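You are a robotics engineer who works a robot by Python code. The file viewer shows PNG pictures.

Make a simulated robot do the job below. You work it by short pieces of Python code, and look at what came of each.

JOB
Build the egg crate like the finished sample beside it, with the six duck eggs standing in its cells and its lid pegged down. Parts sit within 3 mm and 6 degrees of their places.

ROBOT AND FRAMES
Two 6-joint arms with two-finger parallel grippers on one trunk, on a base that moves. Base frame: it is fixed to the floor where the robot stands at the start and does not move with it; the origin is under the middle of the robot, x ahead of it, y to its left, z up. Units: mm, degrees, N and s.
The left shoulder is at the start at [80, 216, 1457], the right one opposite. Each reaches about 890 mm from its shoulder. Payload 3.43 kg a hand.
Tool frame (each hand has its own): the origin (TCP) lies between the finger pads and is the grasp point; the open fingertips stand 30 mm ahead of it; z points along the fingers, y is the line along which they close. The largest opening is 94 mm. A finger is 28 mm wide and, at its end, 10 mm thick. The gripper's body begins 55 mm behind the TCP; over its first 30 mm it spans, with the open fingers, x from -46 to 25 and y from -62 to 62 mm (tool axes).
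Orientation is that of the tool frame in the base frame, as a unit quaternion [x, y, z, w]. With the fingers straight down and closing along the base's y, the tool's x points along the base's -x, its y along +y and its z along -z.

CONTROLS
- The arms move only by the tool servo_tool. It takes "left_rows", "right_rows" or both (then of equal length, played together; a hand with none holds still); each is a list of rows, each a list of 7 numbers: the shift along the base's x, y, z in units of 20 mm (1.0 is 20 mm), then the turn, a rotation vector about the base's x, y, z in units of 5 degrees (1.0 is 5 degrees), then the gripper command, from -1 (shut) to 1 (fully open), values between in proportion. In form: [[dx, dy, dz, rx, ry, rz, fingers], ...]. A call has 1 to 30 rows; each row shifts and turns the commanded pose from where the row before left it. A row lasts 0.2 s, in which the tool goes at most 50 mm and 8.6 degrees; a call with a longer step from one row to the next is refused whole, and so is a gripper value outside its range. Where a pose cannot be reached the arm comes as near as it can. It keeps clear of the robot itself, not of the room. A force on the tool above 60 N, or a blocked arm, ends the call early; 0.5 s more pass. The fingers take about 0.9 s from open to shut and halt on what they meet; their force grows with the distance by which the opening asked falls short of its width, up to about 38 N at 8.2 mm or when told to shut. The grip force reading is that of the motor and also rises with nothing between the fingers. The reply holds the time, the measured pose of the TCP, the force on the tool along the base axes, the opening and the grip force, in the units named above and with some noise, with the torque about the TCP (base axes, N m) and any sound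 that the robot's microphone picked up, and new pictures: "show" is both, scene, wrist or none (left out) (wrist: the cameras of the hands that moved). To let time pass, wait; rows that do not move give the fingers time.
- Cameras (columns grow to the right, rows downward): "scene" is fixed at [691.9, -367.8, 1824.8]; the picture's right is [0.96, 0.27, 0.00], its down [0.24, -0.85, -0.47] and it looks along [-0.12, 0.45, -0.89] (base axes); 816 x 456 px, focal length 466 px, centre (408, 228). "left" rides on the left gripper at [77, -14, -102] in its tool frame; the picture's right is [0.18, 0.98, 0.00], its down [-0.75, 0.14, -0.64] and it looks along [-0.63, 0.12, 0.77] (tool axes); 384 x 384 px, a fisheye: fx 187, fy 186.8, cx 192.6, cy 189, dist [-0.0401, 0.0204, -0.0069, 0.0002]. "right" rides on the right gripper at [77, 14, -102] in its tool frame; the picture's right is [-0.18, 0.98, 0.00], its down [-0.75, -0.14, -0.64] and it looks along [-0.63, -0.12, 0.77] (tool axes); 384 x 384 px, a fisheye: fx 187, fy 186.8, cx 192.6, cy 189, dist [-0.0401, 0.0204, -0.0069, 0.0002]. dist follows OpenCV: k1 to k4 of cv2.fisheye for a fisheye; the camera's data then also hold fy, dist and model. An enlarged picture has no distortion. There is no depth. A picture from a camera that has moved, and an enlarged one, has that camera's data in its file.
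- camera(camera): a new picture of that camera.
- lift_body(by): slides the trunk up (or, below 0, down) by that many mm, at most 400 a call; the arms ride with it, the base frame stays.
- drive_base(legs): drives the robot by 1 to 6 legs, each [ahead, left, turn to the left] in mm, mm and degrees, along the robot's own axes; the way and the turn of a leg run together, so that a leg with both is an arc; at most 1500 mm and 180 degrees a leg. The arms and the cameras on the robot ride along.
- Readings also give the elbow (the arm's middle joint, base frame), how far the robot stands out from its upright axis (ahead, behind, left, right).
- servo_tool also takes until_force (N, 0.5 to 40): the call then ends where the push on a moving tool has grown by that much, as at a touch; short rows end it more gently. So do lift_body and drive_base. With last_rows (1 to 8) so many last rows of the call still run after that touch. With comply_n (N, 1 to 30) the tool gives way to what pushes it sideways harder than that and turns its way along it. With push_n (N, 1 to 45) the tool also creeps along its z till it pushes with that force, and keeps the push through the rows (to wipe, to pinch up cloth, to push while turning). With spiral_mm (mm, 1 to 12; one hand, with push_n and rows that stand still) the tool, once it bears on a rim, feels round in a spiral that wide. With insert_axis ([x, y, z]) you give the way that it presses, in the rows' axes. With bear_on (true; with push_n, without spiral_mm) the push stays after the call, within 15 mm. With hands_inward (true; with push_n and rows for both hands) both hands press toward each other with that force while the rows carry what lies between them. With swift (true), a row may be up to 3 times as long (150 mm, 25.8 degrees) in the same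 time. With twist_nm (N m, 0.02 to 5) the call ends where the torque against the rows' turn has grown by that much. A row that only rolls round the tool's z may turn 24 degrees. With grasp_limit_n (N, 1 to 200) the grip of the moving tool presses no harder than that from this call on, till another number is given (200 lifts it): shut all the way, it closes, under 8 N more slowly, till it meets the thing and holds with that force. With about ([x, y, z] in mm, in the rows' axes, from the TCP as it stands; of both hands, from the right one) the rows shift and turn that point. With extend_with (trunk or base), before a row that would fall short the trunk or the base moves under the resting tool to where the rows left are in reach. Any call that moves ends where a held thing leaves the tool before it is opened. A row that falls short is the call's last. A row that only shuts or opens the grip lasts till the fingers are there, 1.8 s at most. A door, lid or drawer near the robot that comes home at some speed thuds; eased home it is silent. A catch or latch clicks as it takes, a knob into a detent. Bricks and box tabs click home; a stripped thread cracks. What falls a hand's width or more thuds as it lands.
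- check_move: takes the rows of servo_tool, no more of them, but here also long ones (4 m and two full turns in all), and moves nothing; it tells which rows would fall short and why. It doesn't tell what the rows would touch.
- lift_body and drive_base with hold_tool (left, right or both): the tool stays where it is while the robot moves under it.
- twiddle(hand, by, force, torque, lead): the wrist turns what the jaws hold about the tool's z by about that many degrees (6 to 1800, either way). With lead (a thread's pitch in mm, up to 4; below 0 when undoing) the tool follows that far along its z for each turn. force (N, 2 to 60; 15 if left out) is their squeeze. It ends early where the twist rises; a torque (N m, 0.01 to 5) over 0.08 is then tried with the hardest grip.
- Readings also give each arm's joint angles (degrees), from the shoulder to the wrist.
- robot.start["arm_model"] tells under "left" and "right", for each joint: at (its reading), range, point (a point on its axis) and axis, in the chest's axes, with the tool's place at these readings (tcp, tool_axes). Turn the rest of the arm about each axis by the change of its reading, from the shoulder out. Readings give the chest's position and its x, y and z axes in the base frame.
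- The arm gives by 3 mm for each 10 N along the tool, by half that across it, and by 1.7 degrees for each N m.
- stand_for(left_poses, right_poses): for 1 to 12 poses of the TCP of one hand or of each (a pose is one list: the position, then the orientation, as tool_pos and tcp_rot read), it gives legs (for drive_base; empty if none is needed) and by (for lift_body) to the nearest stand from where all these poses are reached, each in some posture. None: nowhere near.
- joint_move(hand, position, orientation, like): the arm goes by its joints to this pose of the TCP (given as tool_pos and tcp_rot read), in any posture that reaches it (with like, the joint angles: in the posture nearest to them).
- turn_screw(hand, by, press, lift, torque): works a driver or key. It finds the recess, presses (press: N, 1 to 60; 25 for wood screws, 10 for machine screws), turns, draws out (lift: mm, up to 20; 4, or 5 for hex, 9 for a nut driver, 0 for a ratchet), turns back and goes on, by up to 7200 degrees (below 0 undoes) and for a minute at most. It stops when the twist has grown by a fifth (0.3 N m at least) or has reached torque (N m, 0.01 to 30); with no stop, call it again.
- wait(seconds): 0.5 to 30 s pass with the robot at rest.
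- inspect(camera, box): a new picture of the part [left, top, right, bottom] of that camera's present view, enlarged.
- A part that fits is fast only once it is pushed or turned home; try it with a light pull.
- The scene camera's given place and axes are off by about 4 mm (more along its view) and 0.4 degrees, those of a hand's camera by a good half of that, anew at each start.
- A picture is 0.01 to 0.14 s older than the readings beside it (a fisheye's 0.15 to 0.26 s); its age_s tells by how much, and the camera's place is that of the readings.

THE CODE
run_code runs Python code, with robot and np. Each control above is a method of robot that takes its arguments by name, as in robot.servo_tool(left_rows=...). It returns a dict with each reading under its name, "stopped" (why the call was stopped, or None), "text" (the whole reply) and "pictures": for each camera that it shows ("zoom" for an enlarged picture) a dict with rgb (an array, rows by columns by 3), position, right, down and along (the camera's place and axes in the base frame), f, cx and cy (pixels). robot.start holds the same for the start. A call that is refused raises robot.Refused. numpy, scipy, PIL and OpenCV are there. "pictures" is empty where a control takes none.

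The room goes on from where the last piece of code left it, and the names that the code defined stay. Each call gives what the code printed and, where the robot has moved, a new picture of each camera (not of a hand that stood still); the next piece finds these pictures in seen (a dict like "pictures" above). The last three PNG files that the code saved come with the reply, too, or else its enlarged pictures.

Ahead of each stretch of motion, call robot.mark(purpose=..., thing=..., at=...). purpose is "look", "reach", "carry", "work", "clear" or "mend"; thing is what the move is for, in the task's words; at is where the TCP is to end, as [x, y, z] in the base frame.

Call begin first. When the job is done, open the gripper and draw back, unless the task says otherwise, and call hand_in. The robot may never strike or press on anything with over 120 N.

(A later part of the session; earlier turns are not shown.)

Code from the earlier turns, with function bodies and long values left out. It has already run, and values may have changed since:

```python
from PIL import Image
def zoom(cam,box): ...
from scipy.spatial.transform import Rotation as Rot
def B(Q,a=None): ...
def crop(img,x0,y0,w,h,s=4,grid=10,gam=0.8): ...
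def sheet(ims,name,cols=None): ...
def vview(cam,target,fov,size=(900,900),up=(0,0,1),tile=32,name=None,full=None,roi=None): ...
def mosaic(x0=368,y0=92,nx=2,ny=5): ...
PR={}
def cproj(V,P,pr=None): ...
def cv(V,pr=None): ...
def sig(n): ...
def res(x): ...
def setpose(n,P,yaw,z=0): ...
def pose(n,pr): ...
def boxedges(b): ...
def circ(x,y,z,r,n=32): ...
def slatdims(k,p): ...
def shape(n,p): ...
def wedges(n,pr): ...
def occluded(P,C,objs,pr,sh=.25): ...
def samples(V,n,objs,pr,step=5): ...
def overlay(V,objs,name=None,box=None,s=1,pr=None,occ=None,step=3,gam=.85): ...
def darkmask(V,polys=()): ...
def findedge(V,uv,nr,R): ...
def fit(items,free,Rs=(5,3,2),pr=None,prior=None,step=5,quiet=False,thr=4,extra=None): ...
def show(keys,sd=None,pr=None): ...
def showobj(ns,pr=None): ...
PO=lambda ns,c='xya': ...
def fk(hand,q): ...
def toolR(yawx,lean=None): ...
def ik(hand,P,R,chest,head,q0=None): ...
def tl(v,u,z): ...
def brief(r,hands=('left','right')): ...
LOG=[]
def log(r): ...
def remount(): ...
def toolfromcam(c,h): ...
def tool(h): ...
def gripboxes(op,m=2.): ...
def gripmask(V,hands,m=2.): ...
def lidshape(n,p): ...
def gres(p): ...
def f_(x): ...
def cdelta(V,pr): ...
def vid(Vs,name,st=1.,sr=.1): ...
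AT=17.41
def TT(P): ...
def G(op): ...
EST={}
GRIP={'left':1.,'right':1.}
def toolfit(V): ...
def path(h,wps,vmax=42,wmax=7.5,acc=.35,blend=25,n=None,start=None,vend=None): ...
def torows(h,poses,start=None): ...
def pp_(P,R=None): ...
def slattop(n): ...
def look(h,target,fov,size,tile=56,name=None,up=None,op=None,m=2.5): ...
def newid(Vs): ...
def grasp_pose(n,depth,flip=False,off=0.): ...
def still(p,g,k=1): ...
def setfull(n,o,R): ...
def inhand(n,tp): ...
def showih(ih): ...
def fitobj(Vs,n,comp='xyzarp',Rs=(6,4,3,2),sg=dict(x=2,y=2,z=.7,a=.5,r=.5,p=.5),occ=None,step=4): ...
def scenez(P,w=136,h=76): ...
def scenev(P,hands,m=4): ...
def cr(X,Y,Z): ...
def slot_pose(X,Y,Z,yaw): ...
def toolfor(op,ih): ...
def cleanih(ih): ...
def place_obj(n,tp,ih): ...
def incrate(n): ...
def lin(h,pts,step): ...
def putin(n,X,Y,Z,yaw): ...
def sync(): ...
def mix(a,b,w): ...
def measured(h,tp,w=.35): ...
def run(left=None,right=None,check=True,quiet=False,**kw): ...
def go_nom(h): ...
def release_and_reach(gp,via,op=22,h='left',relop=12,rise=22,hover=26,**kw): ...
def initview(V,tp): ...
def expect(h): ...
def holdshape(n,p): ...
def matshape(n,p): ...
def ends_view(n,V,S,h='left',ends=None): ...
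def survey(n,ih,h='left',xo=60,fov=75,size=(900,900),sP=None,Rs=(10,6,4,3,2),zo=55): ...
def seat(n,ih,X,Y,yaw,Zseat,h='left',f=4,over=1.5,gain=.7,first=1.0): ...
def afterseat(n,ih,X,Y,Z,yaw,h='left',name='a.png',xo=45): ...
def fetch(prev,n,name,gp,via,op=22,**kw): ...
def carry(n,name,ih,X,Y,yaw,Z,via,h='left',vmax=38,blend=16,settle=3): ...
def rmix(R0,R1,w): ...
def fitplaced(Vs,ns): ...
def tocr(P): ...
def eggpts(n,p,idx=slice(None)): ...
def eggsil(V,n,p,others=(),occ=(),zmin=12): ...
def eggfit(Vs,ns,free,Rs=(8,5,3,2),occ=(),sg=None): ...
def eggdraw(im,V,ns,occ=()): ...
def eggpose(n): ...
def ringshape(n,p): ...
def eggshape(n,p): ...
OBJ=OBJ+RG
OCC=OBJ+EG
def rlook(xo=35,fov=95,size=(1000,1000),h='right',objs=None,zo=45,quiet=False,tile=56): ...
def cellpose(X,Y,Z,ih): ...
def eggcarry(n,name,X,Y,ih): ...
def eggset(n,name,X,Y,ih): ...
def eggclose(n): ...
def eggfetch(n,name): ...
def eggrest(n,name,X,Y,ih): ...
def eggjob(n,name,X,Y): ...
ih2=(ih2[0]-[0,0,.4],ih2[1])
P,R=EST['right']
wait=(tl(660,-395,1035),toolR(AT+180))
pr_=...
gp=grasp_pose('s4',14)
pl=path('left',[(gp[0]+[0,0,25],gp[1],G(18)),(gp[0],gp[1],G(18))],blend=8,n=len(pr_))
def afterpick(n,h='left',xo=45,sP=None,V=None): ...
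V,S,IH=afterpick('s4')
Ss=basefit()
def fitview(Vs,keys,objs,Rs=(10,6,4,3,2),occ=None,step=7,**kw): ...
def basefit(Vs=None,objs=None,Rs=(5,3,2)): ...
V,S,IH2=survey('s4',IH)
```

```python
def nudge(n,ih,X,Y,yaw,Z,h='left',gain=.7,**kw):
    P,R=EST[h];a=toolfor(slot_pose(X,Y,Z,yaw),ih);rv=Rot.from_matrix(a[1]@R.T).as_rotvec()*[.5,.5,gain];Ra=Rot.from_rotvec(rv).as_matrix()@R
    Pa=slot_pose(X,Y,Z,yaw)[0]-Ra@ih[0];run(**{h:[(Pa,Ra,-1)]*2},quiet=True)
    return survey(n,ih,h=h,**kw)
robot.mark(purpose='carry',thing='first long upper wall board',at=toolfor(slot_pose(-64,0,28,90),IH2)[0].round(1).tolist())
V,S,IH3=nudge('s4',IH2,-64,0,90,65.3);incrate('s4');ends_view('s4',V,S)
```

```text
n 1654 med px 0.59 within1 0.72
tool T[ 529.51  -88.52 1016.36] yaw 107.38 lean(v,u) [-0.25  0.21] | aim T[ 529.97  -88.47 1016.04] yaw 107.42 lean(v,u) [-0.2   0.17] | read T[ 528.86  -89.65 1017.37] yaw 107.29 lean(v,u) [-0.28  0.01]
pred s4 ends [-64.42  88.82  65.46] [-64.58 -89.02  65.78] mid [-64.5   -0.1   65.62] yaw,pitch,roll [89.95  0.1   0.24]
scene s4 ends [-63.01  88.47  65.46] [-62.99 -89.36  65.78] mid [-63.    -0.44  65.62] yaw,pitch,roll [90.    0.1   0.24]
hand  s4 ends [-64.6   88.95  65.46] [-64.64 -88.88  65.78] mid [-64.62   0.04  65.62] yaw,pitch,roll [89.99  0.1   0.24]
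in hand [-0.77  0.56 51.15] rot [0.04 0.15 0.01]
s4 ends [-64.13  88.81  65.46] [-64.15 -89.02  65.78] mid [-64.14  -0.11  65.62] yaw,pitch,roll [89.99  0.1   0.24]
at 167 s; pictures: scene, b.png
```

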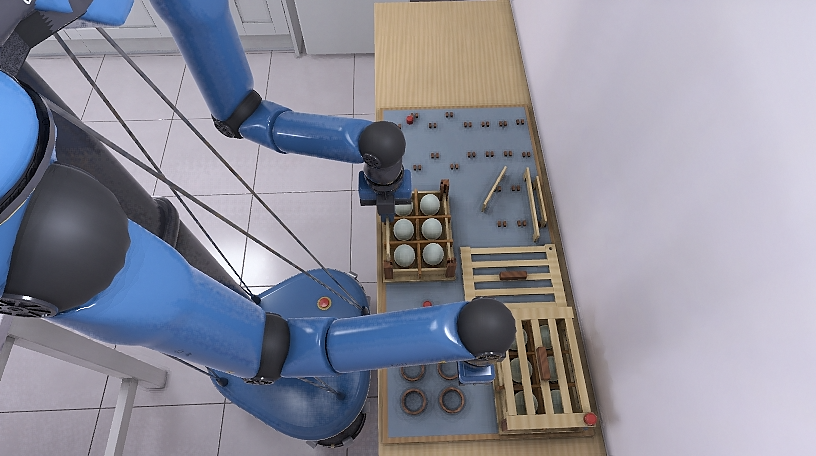

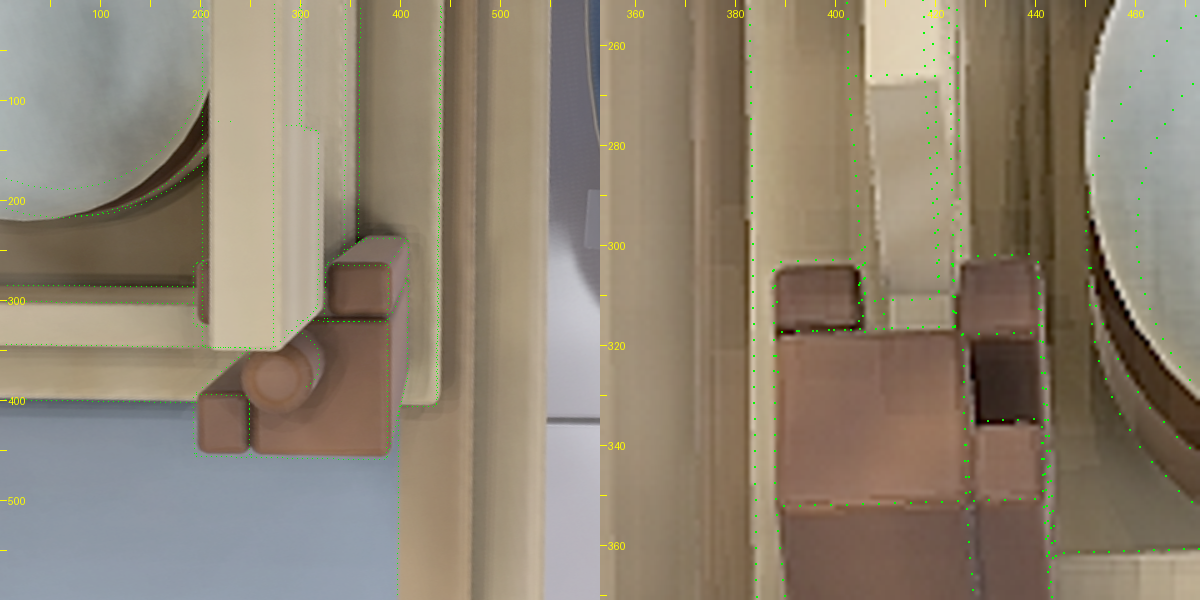

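```python
r=robot.wait(seconds=1.2);log(r);brief(r,['left'])
V,S,IH3=survey('s4',IH2);incrate('s4');ends_view('s4',V,S)
```

```text
t 167.9 stopped None chest [246.1, -101.9, 1506.1]
left [531.8, 72.9, 1018.3] [0.593, 0.805, 0.0, 0.001] F [-0.1, -0.3, 0.5] Tq [0.0, 0.02, 0.03] open 3.7 grip 37.8 q [-28.0, -10.8, 0.0, 121.8, 0.2, -110.8, -61.6]
n 1692 med px 0.57 within1 0.76
tool T[ 530.61  -88.81 1016.85] yaw 107.39 lean(v,u) [-0.23 -0.09] | aim T[ 529.51  -88.52 1016.36] yaw 107.38 lean(v,u) [-0.25  0.21] | read T[ 528.59  -89.47 1017.37] yaw 107.28 lean(v,u) [-0.28  0.01]
pred s4 ends [-63.06  88.55  65.99] [-63.19 -89.29  66.22] mid [-63.13  -0.37  66.1 ] yaw,pitch,roll [89.96  0.08 -0.06]
scene s4 ends [-62.88  88.32  65.99] [-63.   -89.51  66.22] mid [-62.94  -0.6   66.1 ] yaw,pitch,roll [89.96  0.08 -0.06]
hand  s4 ends [-63.25  88.68  65.99] [-63.31 -89.16  66.22] mid [-63.28  -0.24  66.1 ] yaw,pitch,roll [89.98  0.08 -0.06]
in hand [-0.74  0.14 51.15] rot [0.04 0.15 0.04]
s4 ends [-63.14  88.57  65.99] [-63.22 -89.27  66.22] mid [-63.18  -0.35  66.1 ] yaw,pitch,roll [89.97  0.08 -0.06]
at 168 s; pictures: scene, b.png
```

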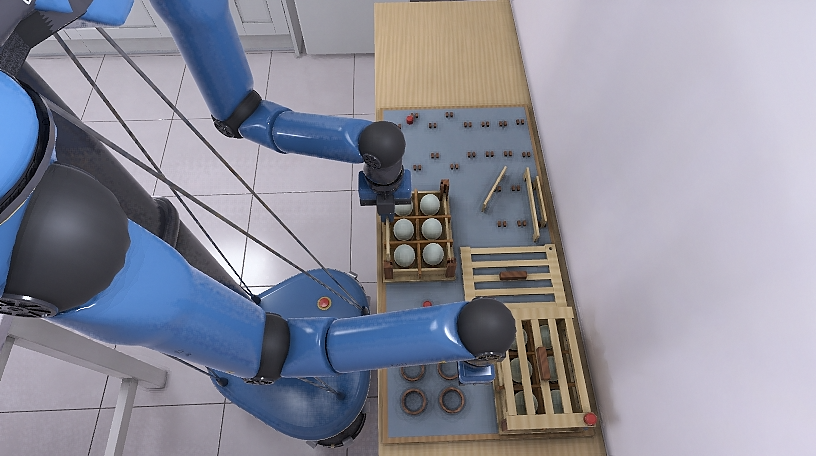

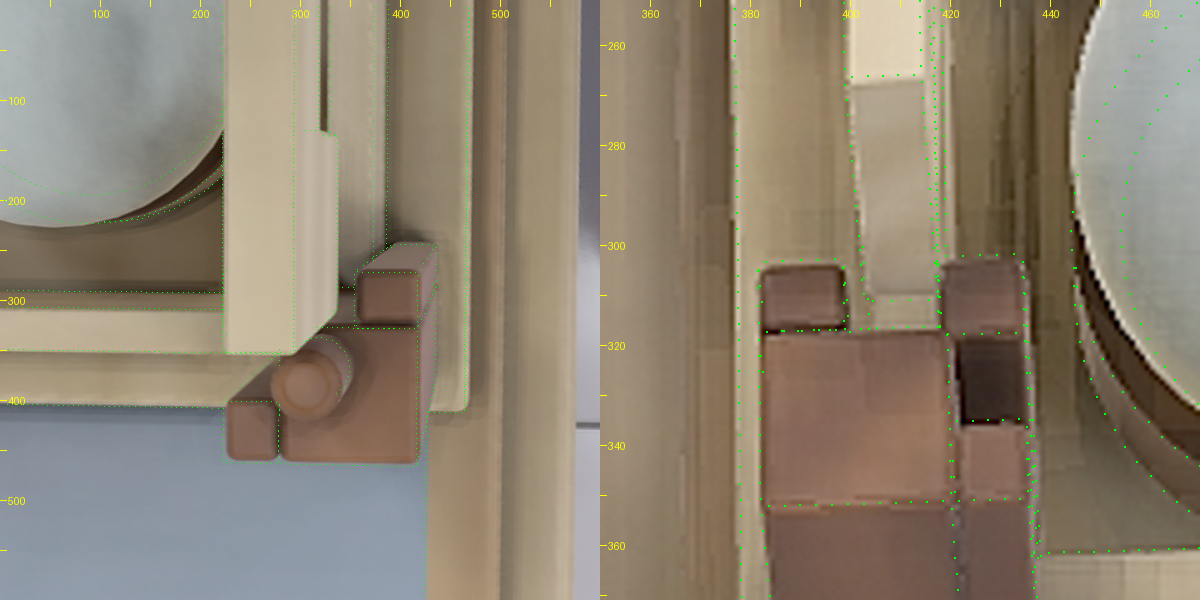

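```python
def seat2(n,dXY,Zseat,h='left',f=4,over=1.5,first=.5,dyaw=0.):
    P,R=EST[h];o,_=pose(n,PR);Z=(o-cr(0,0,0))[2];Ra=Rot.from_euler('z',dyaw,degrees=True).as_matrix()@R
    Pa=P+pose('base',PR)[1]@[dXY[0],dXY[1],0];before=tool(h)[0]
    r=run(**{h:lin(h,[(Pa-[0,0,first],Ra,-1),(Pa-[0,0,Z-Zseat+over],Ra,-1)],5)},until_force=f)
    got=Z+(tool(h)[0]-before)[2];print('bottom now at',round(got,1),'wanted',Zseat);return got
got=seat2('s4',(-.68,.25),28)
V=afterseat('s4',IH3,-64,0,28,90)
```

```text
rows 9 t 170.5 stopped stopped in row 9 (left hand): the force on the tool changed by as much as was asked; the commanded pose now lies on the row's line, as far along as the tool got chest [246.0, -102.0, 1506.0]
left [533.1, 73.8, 978.3] [0.593, 0.805, 0.0, 0.001] F [-1.3, 0.3, 1.7] Tq [0.01, -0.01, -0.01] open 3.7 grip 37.9 q [-28.0, -12.0, 0.0, 115.8, 0.2, -103.6, -61.6]
bottom now at 26.9 wanted 28
n 1177 med px 0.51 within1 0.84
base moved [ 0.01 -0.01] 0.0 at [594.02 -89.44] 17.38
n 1174 med px 0.55 within1 0.76
tool T[530.35 -88.76 978.35] yaw 107.34 lean(v,u) [-0.31  0.02] | aim T[529.93 -88.56 977.64] yaw 107.39 lean(v,u) [-0.23 -0.09] | read T[527.74 -90.02 978.17] yaw 107.31 lean(v,u) [-0.21  0.03]
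s4 ends [-63.43  88.55  27.37] [-63.66 -89.28  27.86] mid [-63.54  -0.36  27.61] yaw,pitch,roll [89.92  0.16  0.05]
at 171 s; pictures: scene, left, a.png
```

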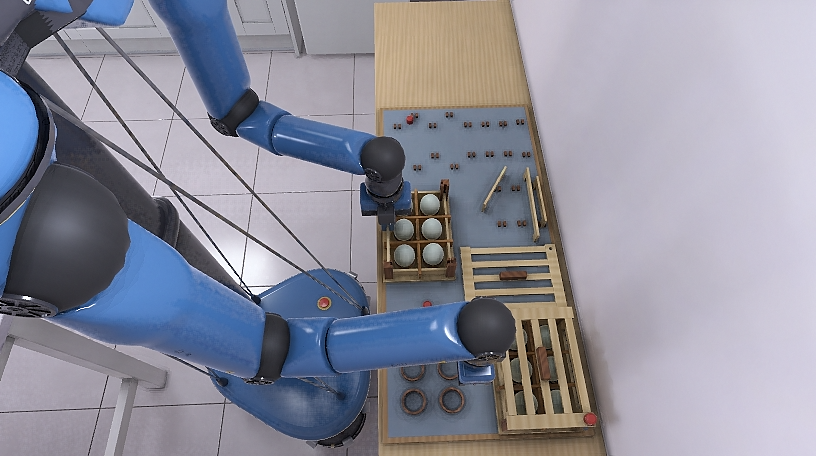

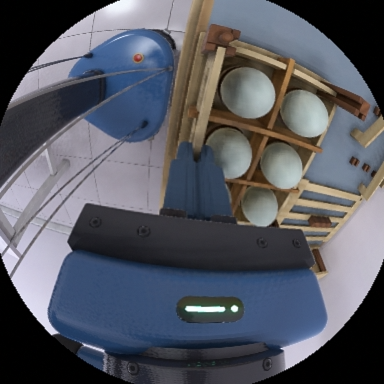

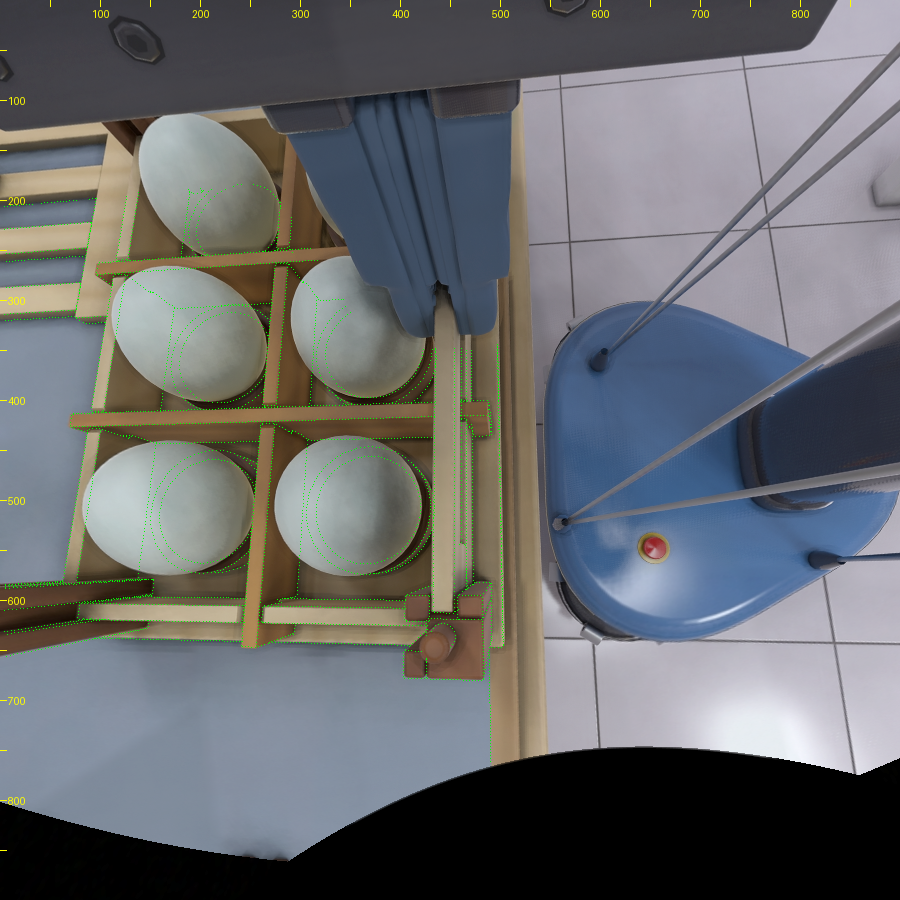

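```python
def tohover(prev,name,gp,via,op,hover,relop=12,rise=22,settle=3,**kw):
    go_nom('left');P,R=EST['left'];hv=(gp[0]+[0,0,hover],gp[1])
    robot.mark(purpose='clear',thing=prev,at=(P+[0,0,rise]).round(1).tolist())
    g0=GRIP['left'];GRIP['left']=G(relop)
    pl=path('left',[(P+[0,0,rise],R,G(relop))]+via(P,R)+[(hv[0],hv[1],G(op))],blend=14,**kw);GRIP['left']=g0
    print([np.round(TT(p[0])).astype(int).tolist() for p in pl])
    c=robot.check_move(left_rows=torows('left',pl+[(gp[0],gp[1],G(op))]))['text']
    if 'every row is in reach' not in c: raise RuntimeError(c)
    run([(P,R,G(relop))],quiet=True)
    robot.mark(purpose='reach',thing=name,at=gp[0].round(1).tolist())
    r=run(pl+still(hv,G(op),settle))
    V,tp=rlook(h='left',fov=85,size=(900,900),xo=35,zo=50);measured('left',tp);overlay(V,OBJ,'a.png',occ=OCC);return V
gp=grasp_pose('s10',13);print(pp_(gp))
V=tohover('first long upper wall board','second long upper wall board',gp,lambda P,R:[(P+tl(25,5,36),R,G(12)),(tl(700,-55,1012),gp[1],G(11)),(gp[0]+tl(-8,0,42),gp[1],G(11))],11,21)
```

```text
T[856.58 -22.25 940.59] yaw 106.09 lean(v,u) [0. 0.]
[[530, -89, 990], [542, -86, 1007], [579, -79, 1014], [619, -71, 1013], [658, -63, 1013], [697, -55, 1012], [736, -47, 1005], [775, -39, 997], [813, -30, 990], [843, -24, 983], [854, -22, 969], [857, -22, 962]]
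rows 15 t 174.6 stopped None chest [246.3, -101.9, 1506.1]
left [824.8, 234.0, 961.5] [0.603, 0.798, -0.001, 0.001] F [0.5, -0.1, -0.1] Tq [0.04, 0.01, -0.03] open 11.6 grip 0.1 q [-6.3, 41.9, 0.0, 37.6, 0.1, -79.5, -84.9]
n 601 med px 0.24 within1 0.92
tool T[856.86 -22.59 961.84] yaw 105.99 lean(v,u) [-0.02  0.04] | aim T[856.58 -22.25 961.59] yaw 106.09 lean(v,u) [0. 0.] | read T[855.75 -24.5  962.74] yaw 105.99 lean(v,u) [-0.05  0.05]
at 175 s; pictures: scene, left, a.png
```

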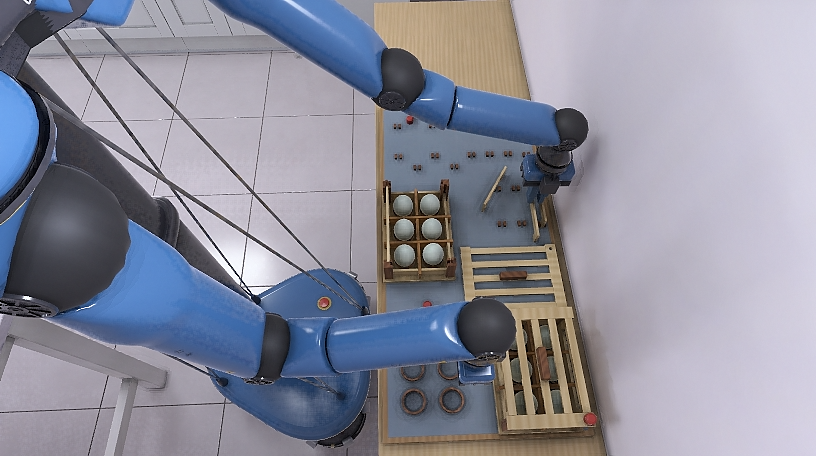

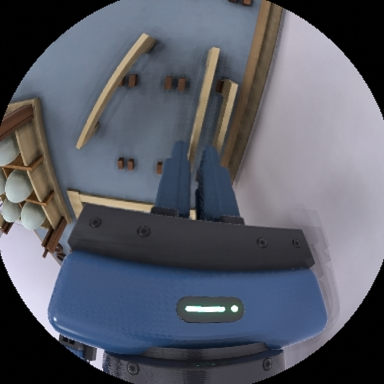

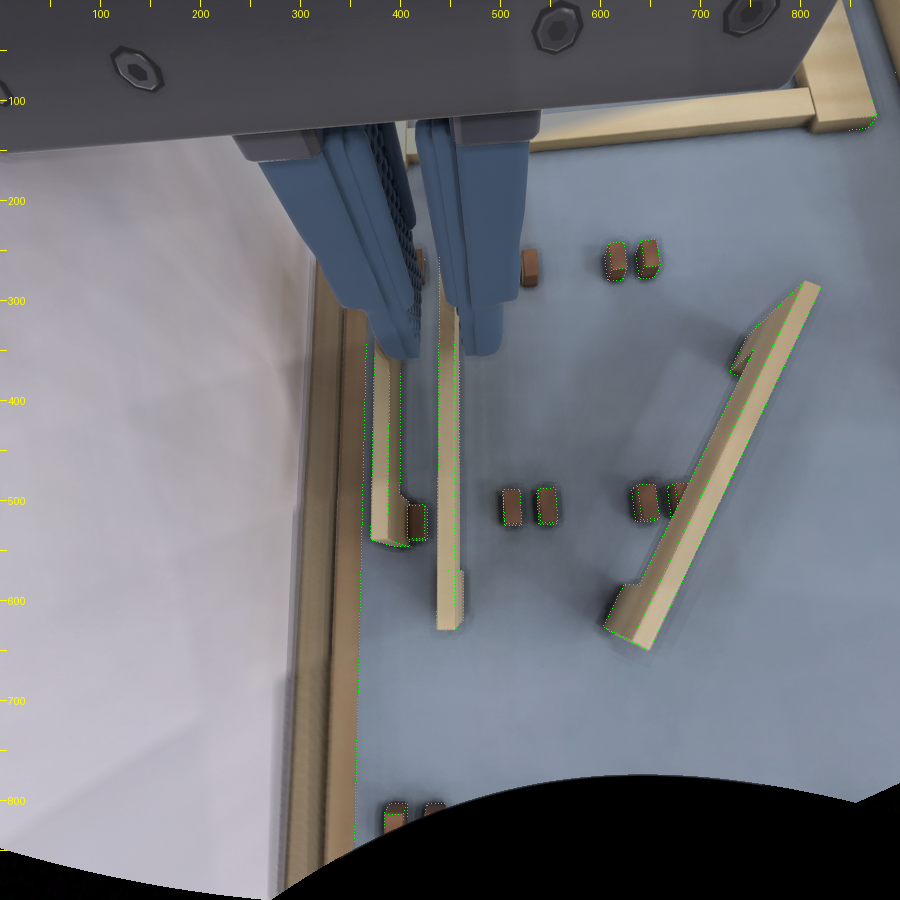

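```python
r=run(lin('left',[(gp[0]-tl(.1,0,0),EST['left'][1],GRIP['left'])],5),until_force=3)
assert not r['stopped']
r=run(still(EST['left'],-1))
V,S,IH=afterpick('s10');overlay(V,OBJ,'a.png')
S=scenez(tl(880,-20,1050),w=136,h=76);z=zoom('scene',[510,100,650,230]);Image.fromarray(z['rgb']).save('b.png')
```

```text
rows 5 t 176.1 stopped None chest [246.5, -101.9, 1506.1]
left [823.7, 234.7, 940.7] [0.603, 0.798, -0.001, 0.001] F [-0.3, -0.8, 0.8] Tq [0.0, 0.02, -0.02] open 11.6 grip 0.1 q [-6.2, 44.8, 0.0, 28.1, 0.1, -72.8, -84.9]
rows 1 t 176.9 stopped None chest [246.1, -102.0, 1506.1]
left [823.7, 234.7, 941.0] [0.603, 0.798, -0.001, 0.001] F [0.1, -0.5, 1.2] Tq [-0.01, -0.03, 0.01] open 3.6 grip 37.9 q [-6.2, 44.9, 0.0, 27.9, 0.1, -72.7, -84.9]
n 632 med px 0.36 within1 0.82
tool T[856.25 -21.87 940.94] yaw 106.01 lean(v,u) [0.02 0.05] | aim T[856.48 -22.25 940.59] yaw 105.99 lean(v,u) [-0.02  0.04] | read T[854.45 -24.14 942.26] yaw 105.94 lean(v,u) [-0.06  0.05]
n 331 med px 0.1 within1 0.99
in hand [-0.38  0.3  53.34] rot [-0.53  0.01 -0.02]
at 177 s; pictures: scene, left, a.png, b.png
```

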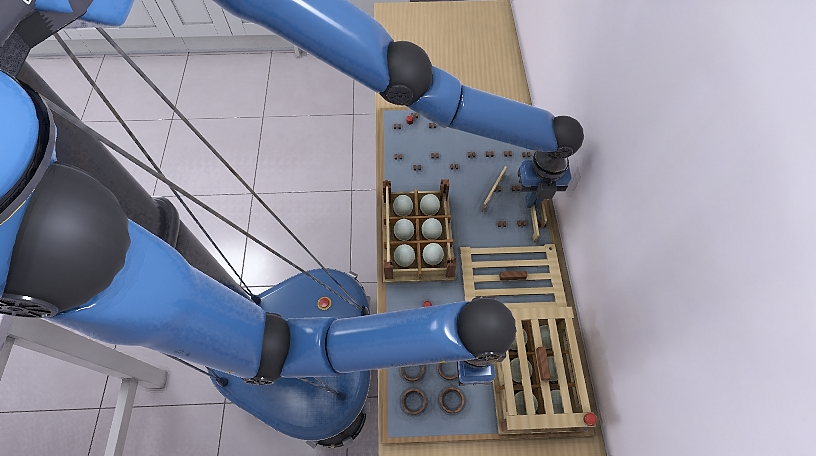

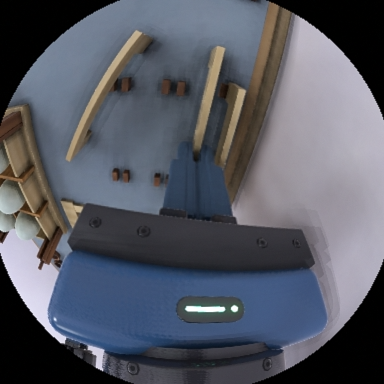

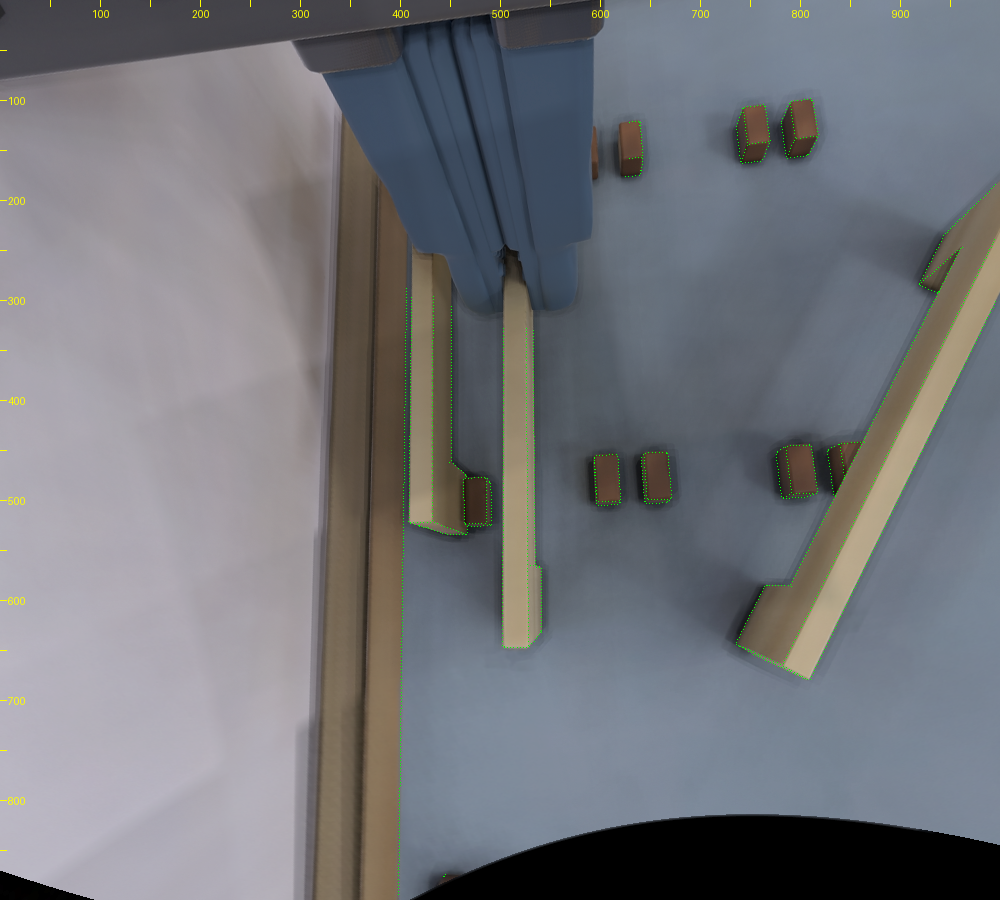

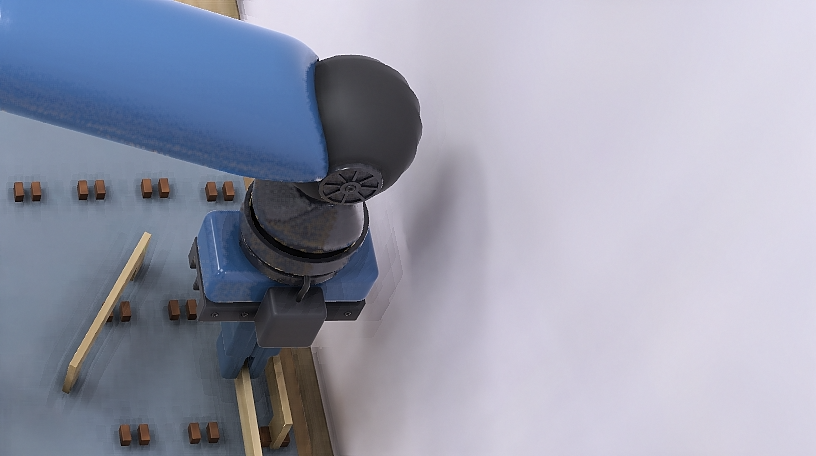

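```python
r=carry('s10','second long upper wall board',IH,64,.3,90,66.5,lambda P,R,hp:[(P+[0,0,45],R,-1),(np.r_[(P+tl(-55,-15,0))[:2],1036],hp[1],-1),(np.r_[(hp[0]+tl(3,3,0))[:2],1038],hp[1],-1)],blend=12,settle=4)
V,S,IH2=survey('s10',IH);incrate('s10');overlay(V,OBJ,'a.png',occ=OCC);ends_view('s10',V,S)
```

```text
[[856, -22, 950], [856, -22, 972], [841, -26, 999], [817, -33, 1022], [789, -41, 1036], [756, -53, 1037], [723, -64, 1037], [691, -75, 1038], [666, -84, 1038], [659, -88, 1026], [658, -89, 1019]]
rows 15 t 180.0 stopped None chest [246.3, -101.9, 1506.1]
left [655.8, 112.4, 1019.4] [0.591, 0.806, -0.002, 0.0] F [0.1, -0.3, 0.5] Tq [-0.01, -0.02, 0.01] open 3.6 grip 38.1 q [-19.2, 7.7, 0.0, 102.1, 0.2, -110.0, -70.2]
n 1930 med px 0.43 within1 0.85
tool T[ 658.38  -89.65 1018.95] yaw 107.49 lean(v,u) [0.05 0.46] | aim T[ 657.87  -88.78 1019.43] yaw 107.36 lean(v,u) [-0.    0.16] | read T[ 657.08  -91.13 1019.55] yaw 107.47 lean(v,u) [-0.1   0.32]
pred s10 ends [64.03 88.4  66.1 ] [ 64.42 -89.44  65.94] mid [64.23 -0.52 66.02] yaw,pitch,roll [90.12 -0.05  0.31]
scene s10 ends [64.02 88.29 66.1 ] [ 64.51 -89.55  65.94] mid [64.26 -0.63 66.02] yaw,pitch,roll [90.16 -0.05  0.31]
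hand  s10 ends [63.92 88.38 66.1 ] [ 64.18 -89.45  65.94] mid [64.05 -0.53 66.02] yaw,pitch,roll [90.08 -0.05  0.31]
in hand [-0.42  0.19 53.34] rot [-0.16  0.    0.  ]
s10 ends [63.95 88.36 66.1 ] [ 64.28 -89.48  65.94] mid [64.12 -0.56 66.02] yaw,pitch,roll [90.11 -0.05  0.31]
at 180 s; pictures: scene, left, a.png, b.png
```

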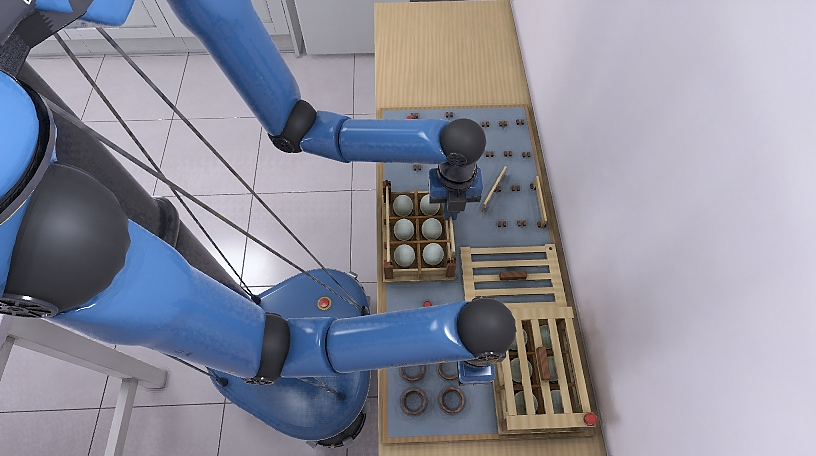

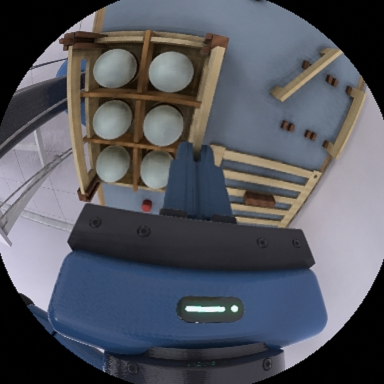

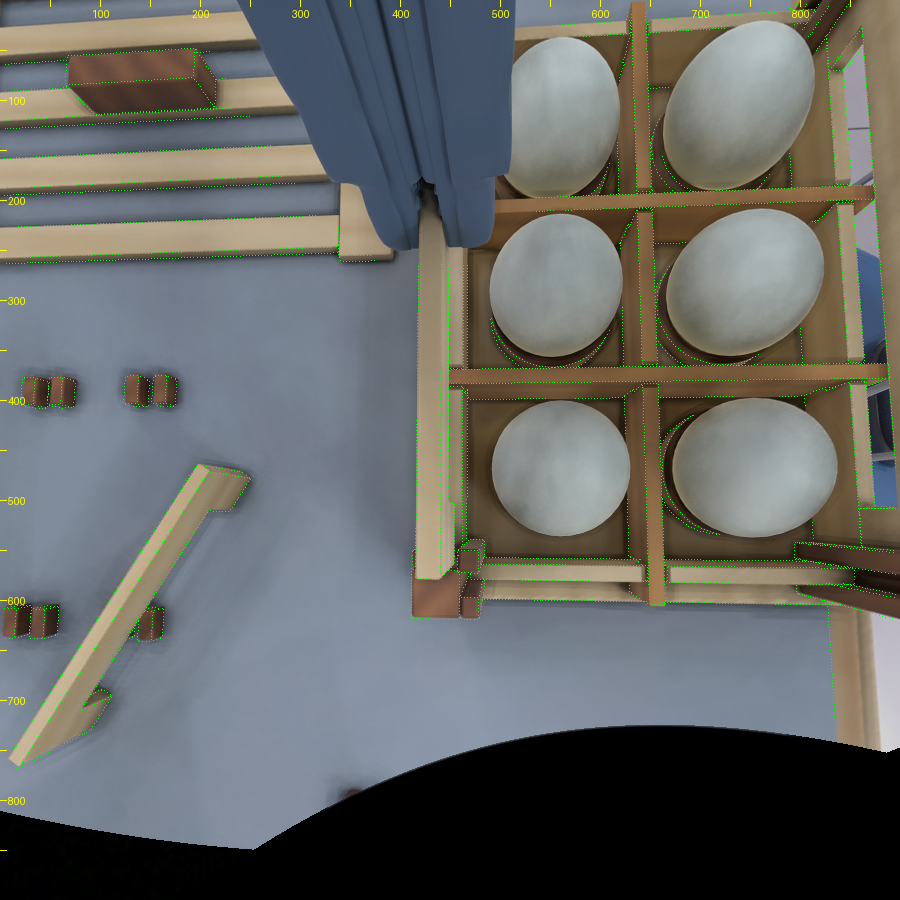

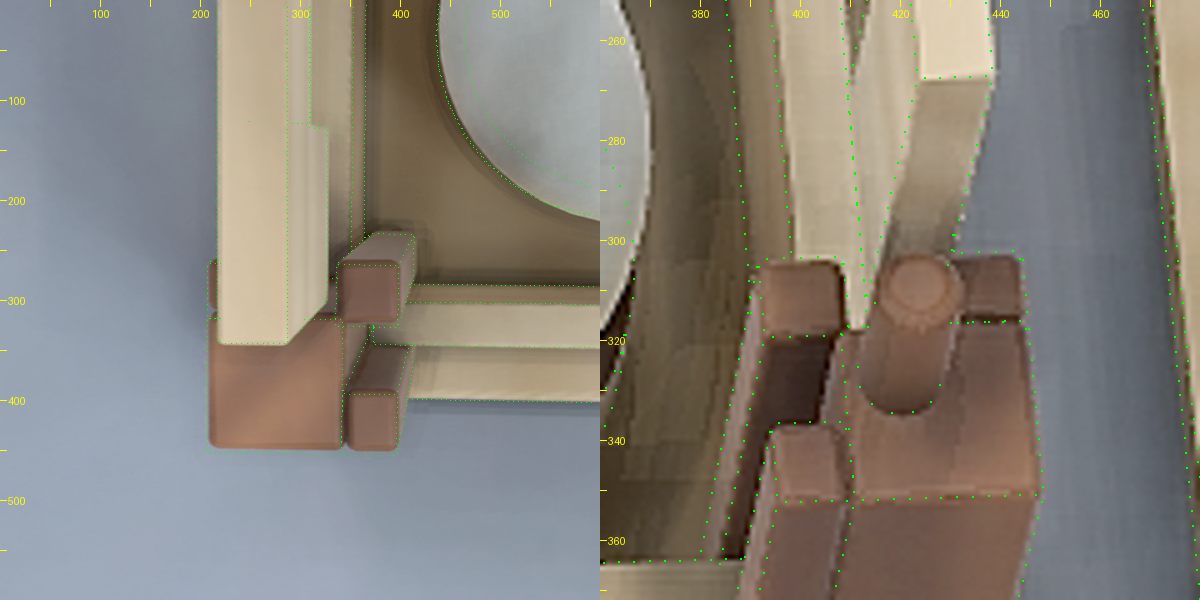

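```python
robot.mark(purpose='carry',thing='second long upper wall board',at=toolfor(slot_pose(64,0,28,90),IH2)[0].round(1).tolist())
got=seat2('s10',(-.15,.3),28)
V=afterseat('s10',IH2,64,0,28,90)
```

```text
rows 9 t 182.7 stopped stopped in row 9 (left hand): the force on the tool changed by as much as was asked; the commanded pose now lies on the row's line, as far along as the tool got chest [246.1, -102.0, 1506.0]
left [654.2, 112.7, 981.3] [0.591, 0.806, -0.002, 0.0] F [-0.3, 0.0, 0.4] Tq [0.01, 0.02, -0.02] open 3.6 grip 37.9 q [-19.1, 6.6, 0.0, 96.5, 0.2, -103.3, -70.4]
bottom now at 29.1 wanted 28
n 1239 med px 0.51 within1 0.84
base moved [ 0.01 -0.02] 0.0 at [594.03 -89.46] 17.38
n 1695 med px 0.4 within1 0.85
tool T[657.74 -88.49 981.21] yaw 107.61 lean(v,u) [-0.12  0.3 ] | aim T[658.23 -89.35 982.03] yaw 107.49 lean(v,u) [0.05 0.46] | read T[654.25 -90.47 982.63] yaw 107.52 lean(v,u) [-0.1   0.42]
s10 ends [63.28 89.37 28.11] [ 63.97 -88.46  28.46] mid [63.62  0.46 28.28] yaw,pitch,roll [90.22  0.11  0.14]
at 183 s; pictures: scene, left, a.png
```

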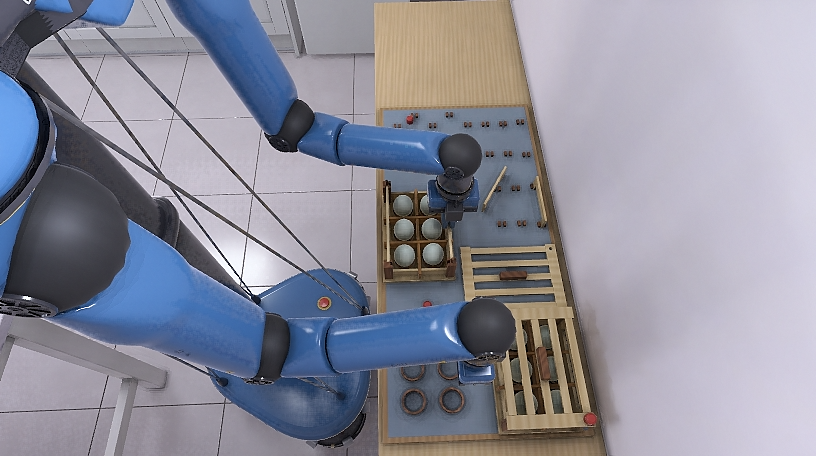

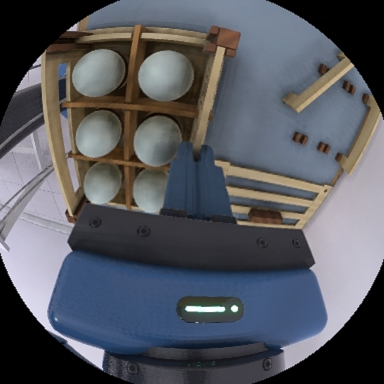

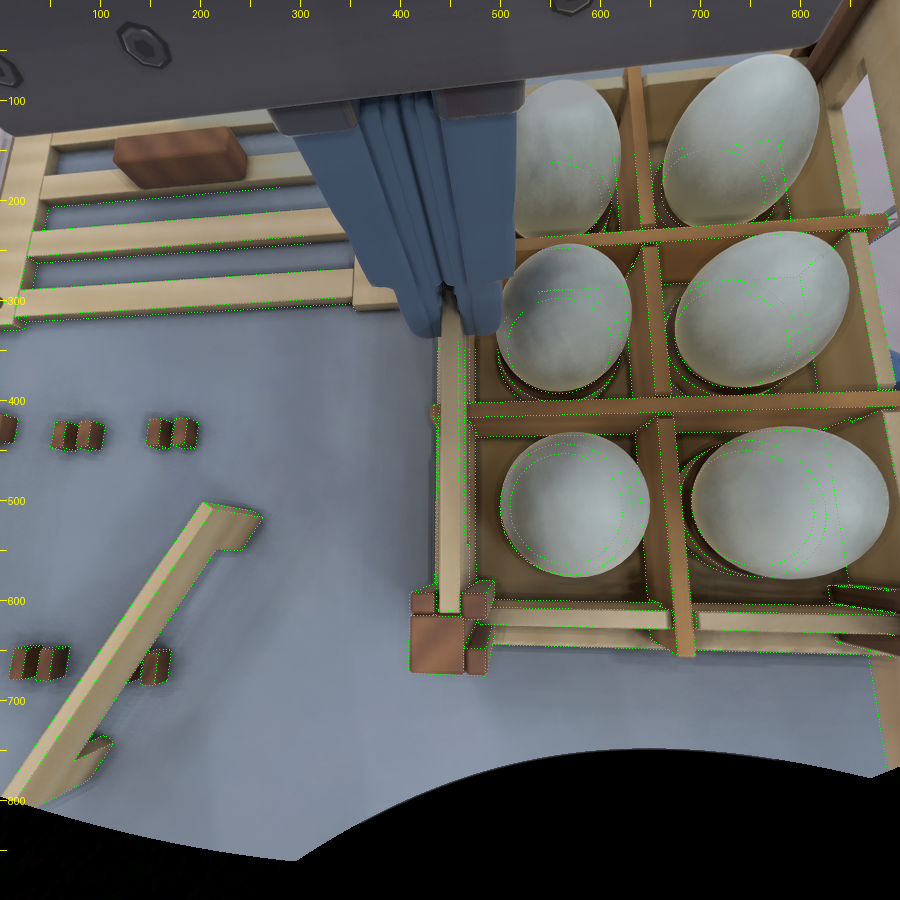

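```python
TILT=6.
Rl=Rot.from_rotvec(np.radians(tl(0,-TILT,0))).as_matrix()
o,_=pose('s11',PR);ot=o+tl(.4,0,.25);gp=(ot+Rl@[0,0,53],Rl@toolR(PR['s11.a']));ax=Rl@[0,0,1.]
print(pp_(gp),'rail corner',TT(gp[0]+gp[1]@[0,49,-55]),'wrist',TT(gp[0]+gp[1]@[0,42,-205]))
go_nom('left');P,R=EST['left'];hv=(gp[0]+ax*24,gp[1]);pre=(hv[0]+tl(-12,0,3),gp[1])
robot.mark(purpose='clear',thing='second long upper wall board',at=(P+[0,0,22]).round(1).tolist())
GRIP['left']=G(12)
pl=path('left',[(P+[0,0,22],R,G(12)),(P+tl(30,10,32),rmix(R,gp[1],.15),G(15)),(pre[0]+tl(-35,-12,25),gp[1],G(20)),(pre[0],pre[1],G(20))],blend=14)
print([np.round(TT(p[0])).astype(int).tolist() for p in pl])
c=robot.check_move(left_rows=torows('left',pl+[(*hv,G(20)),(*gp,G(20))]))['text'];print(c);assert 'every row is in reach' in c
run([(P,R,G(12))],quiet=True)
robot.mark(purpose='reach',thing='first short upper wall board',at=gp[0].round(1).tolist())
r=run(pl)
r=run(lin('left',[(*hv,G(20))],4)+still(hv,G(20),2),until_force=3)
V,tp=rlook(h='left',fov=85,size=(900,900),xo=35,zo=50);measured('left',tp);overlay(V,OBJ,'a.png',occ=OCC)
z=zoom('scene',[510,100,650,230]);Image.fromarray(z['rgb']).save('b.png')
```

```text
T[872.03 -16.82 940.55] yaw 107.36 lean(v,u) [ 0. -6.] rail corner [ 915.01  -16.86 1000.37] wrist [ 892.37  -16.85 1148.82]
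[[658, -89, 992], [670, -85, 1007], [704, -73, 1011], [740, -59, 1005], [776, -46, 1000], [812, -33, 994], [836, -24, 982], [851, -19, 972], [858, -17, 967]]
every row is in reach
rows 9 t 185.7 stopped None chest [246.2, -101.9, 1506.1]
left [822.2, 241.2, 967.5] [0.592, 0.804, 0.043, 0.031] F [0.7, 0.0, -0.7] Tq [0.02, -0.04, 0.03] open 19.9 grip 0.0 q [-6.0, 35.2, 0.0, 50.7, -0.9, -79.9, -83.5]
rows 6 t 187.0 stopped None chest [246.4, -101.9, 1506.1]
left [835.4, 244.3, 964.1] [0.592, 0.804, 0.044, 0.031] F [0.0, -0.5, -0.1] Tq [-0.01, 0.01, 0.0] open 19.9 grip 0.0 q [-5.9, 38.6, 0.0, 44.0, -0.9, -76.5, -83.6]
n 587 med px 0.22 within1 0.91
tool T[869.44 -16.29 963.97] yaw 107.53 lean(v,u) [ 0.34 -6.05] | aim T[869.52 -16.82 964.42] yaw 107.36 lean(v,u) [ 0. -6.] | read T[867.75 -17.86 963.94] yaw 107.50 lean(v,u) [ 0.24 -6.04]
at 187 s; pictures: scene, left, a.png, b.png
```

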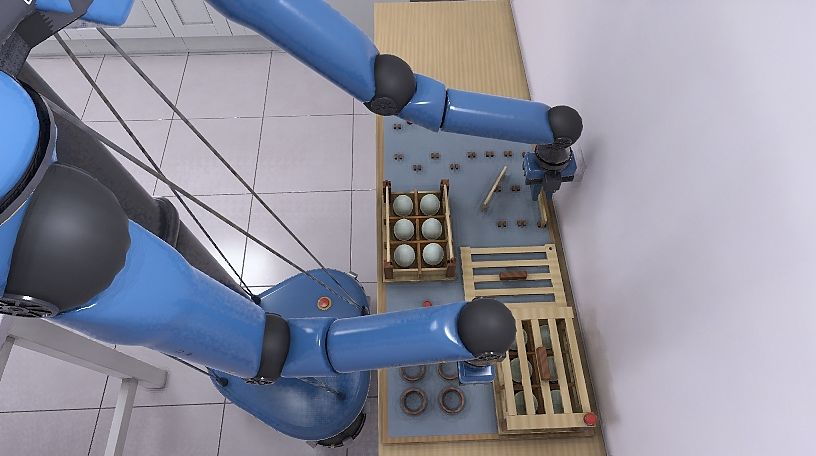

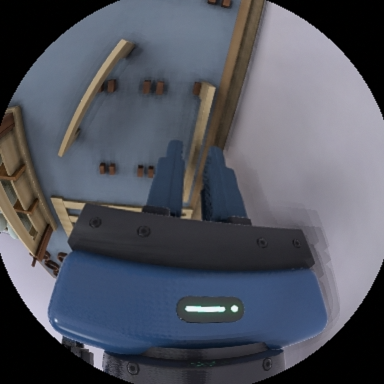

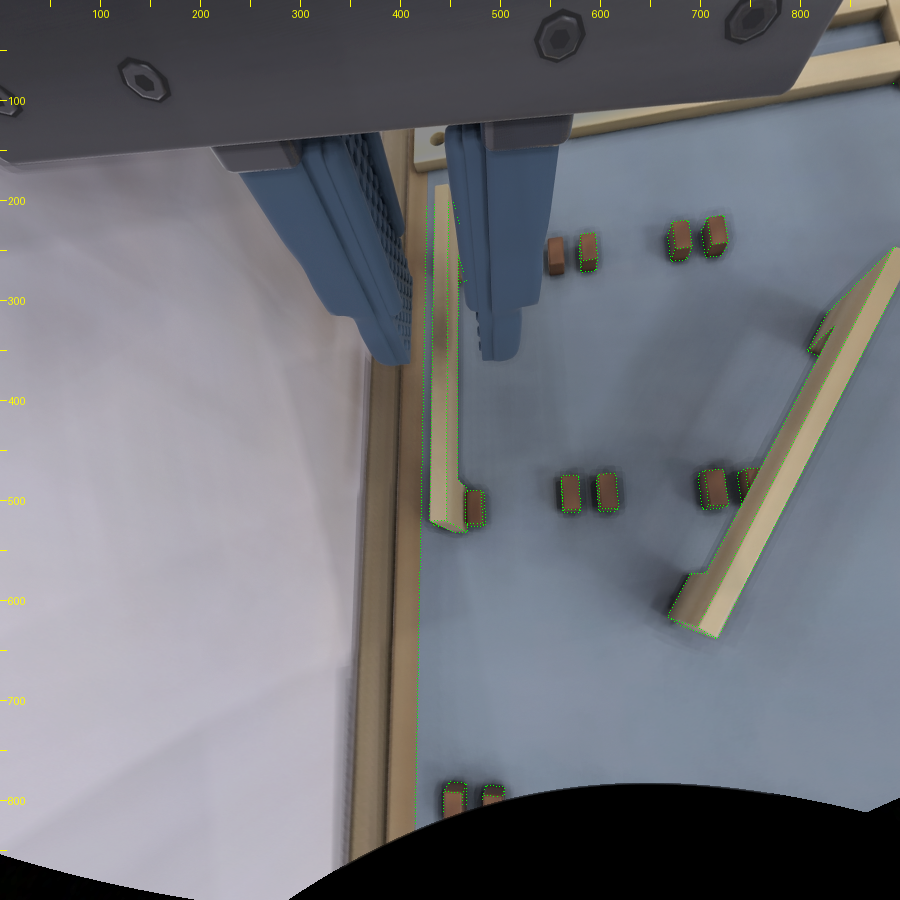

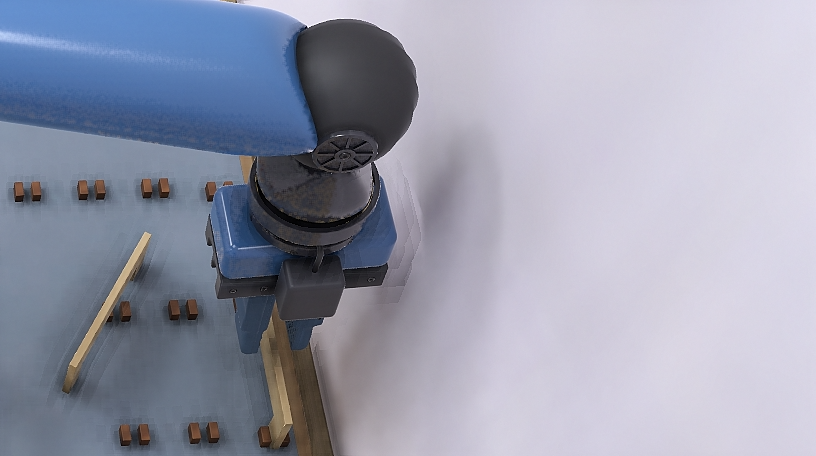

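```python
r=run(lin('left',[(gp[0],EST['left'][1],GRIP['left'])],5),until_force=3)
assert not r['stopped']
r=run(still(EST['left'],-1,3))
setfull('s11',ot,Rl@pose('s11',PR)[1])
V,S,IH=afterpick('s11',xo=35);overlay(V,OBJ,'a.png');print([l for l in r['text'].split('\n') if 'mean' in l])
```

```text
rows 5 t 188.5 stopped None chest [246.3, -101.9, 1506.1]
left [837.4, 243.1, 940.5] [0.592, 0.804, 0.044, 0.031] F [1.1, 0.3, 0.8] Tq [0.02, -0.01, -0.01] open 19.9 grip 0.0 q [-5.9, 42.1, 0.0, 33.1, -0.9, -69.1, -83.5]
rows 3 t 189.7 stopped None chest [246.3, -101.9, 1506.1]
left [837.7, 243.1, 940.7] [0.592, 0.804, 0.043, 0.031] F [-0.1, -0.3, -0.5] Tq [0.03, 0.02, 0.03] open 3.6 grip 37.8 q [-5.9, 42.2, 0.0, 32.9, -0.9, -69.1, -83.5]
n 424 med px 0.41 within1 0.83
tool T[872.05 -16.59 940.81] yaw 107.49 lean(v,u) [ 0.28 -5.97] | aim T[872.03 -16.82 940.55] yaw 107.53 lean(v,u) [ 0.34 -6.05] | read T[870.28 -16.21 941.22] yaw 107.38 lean(v,u) [ 0.21 -5.95]
n 213 med px 0.1 within1 0.94
in hand [-0.52  0.17 53.33] rot [-0.25 -0.35  0.04]
['left_mean force: [-0.08, 0.09, -0.05]', 'right_mean force: [-0.39, -0.13, -0.06]']
at 190 s; pictures: scene, left, a.png
```

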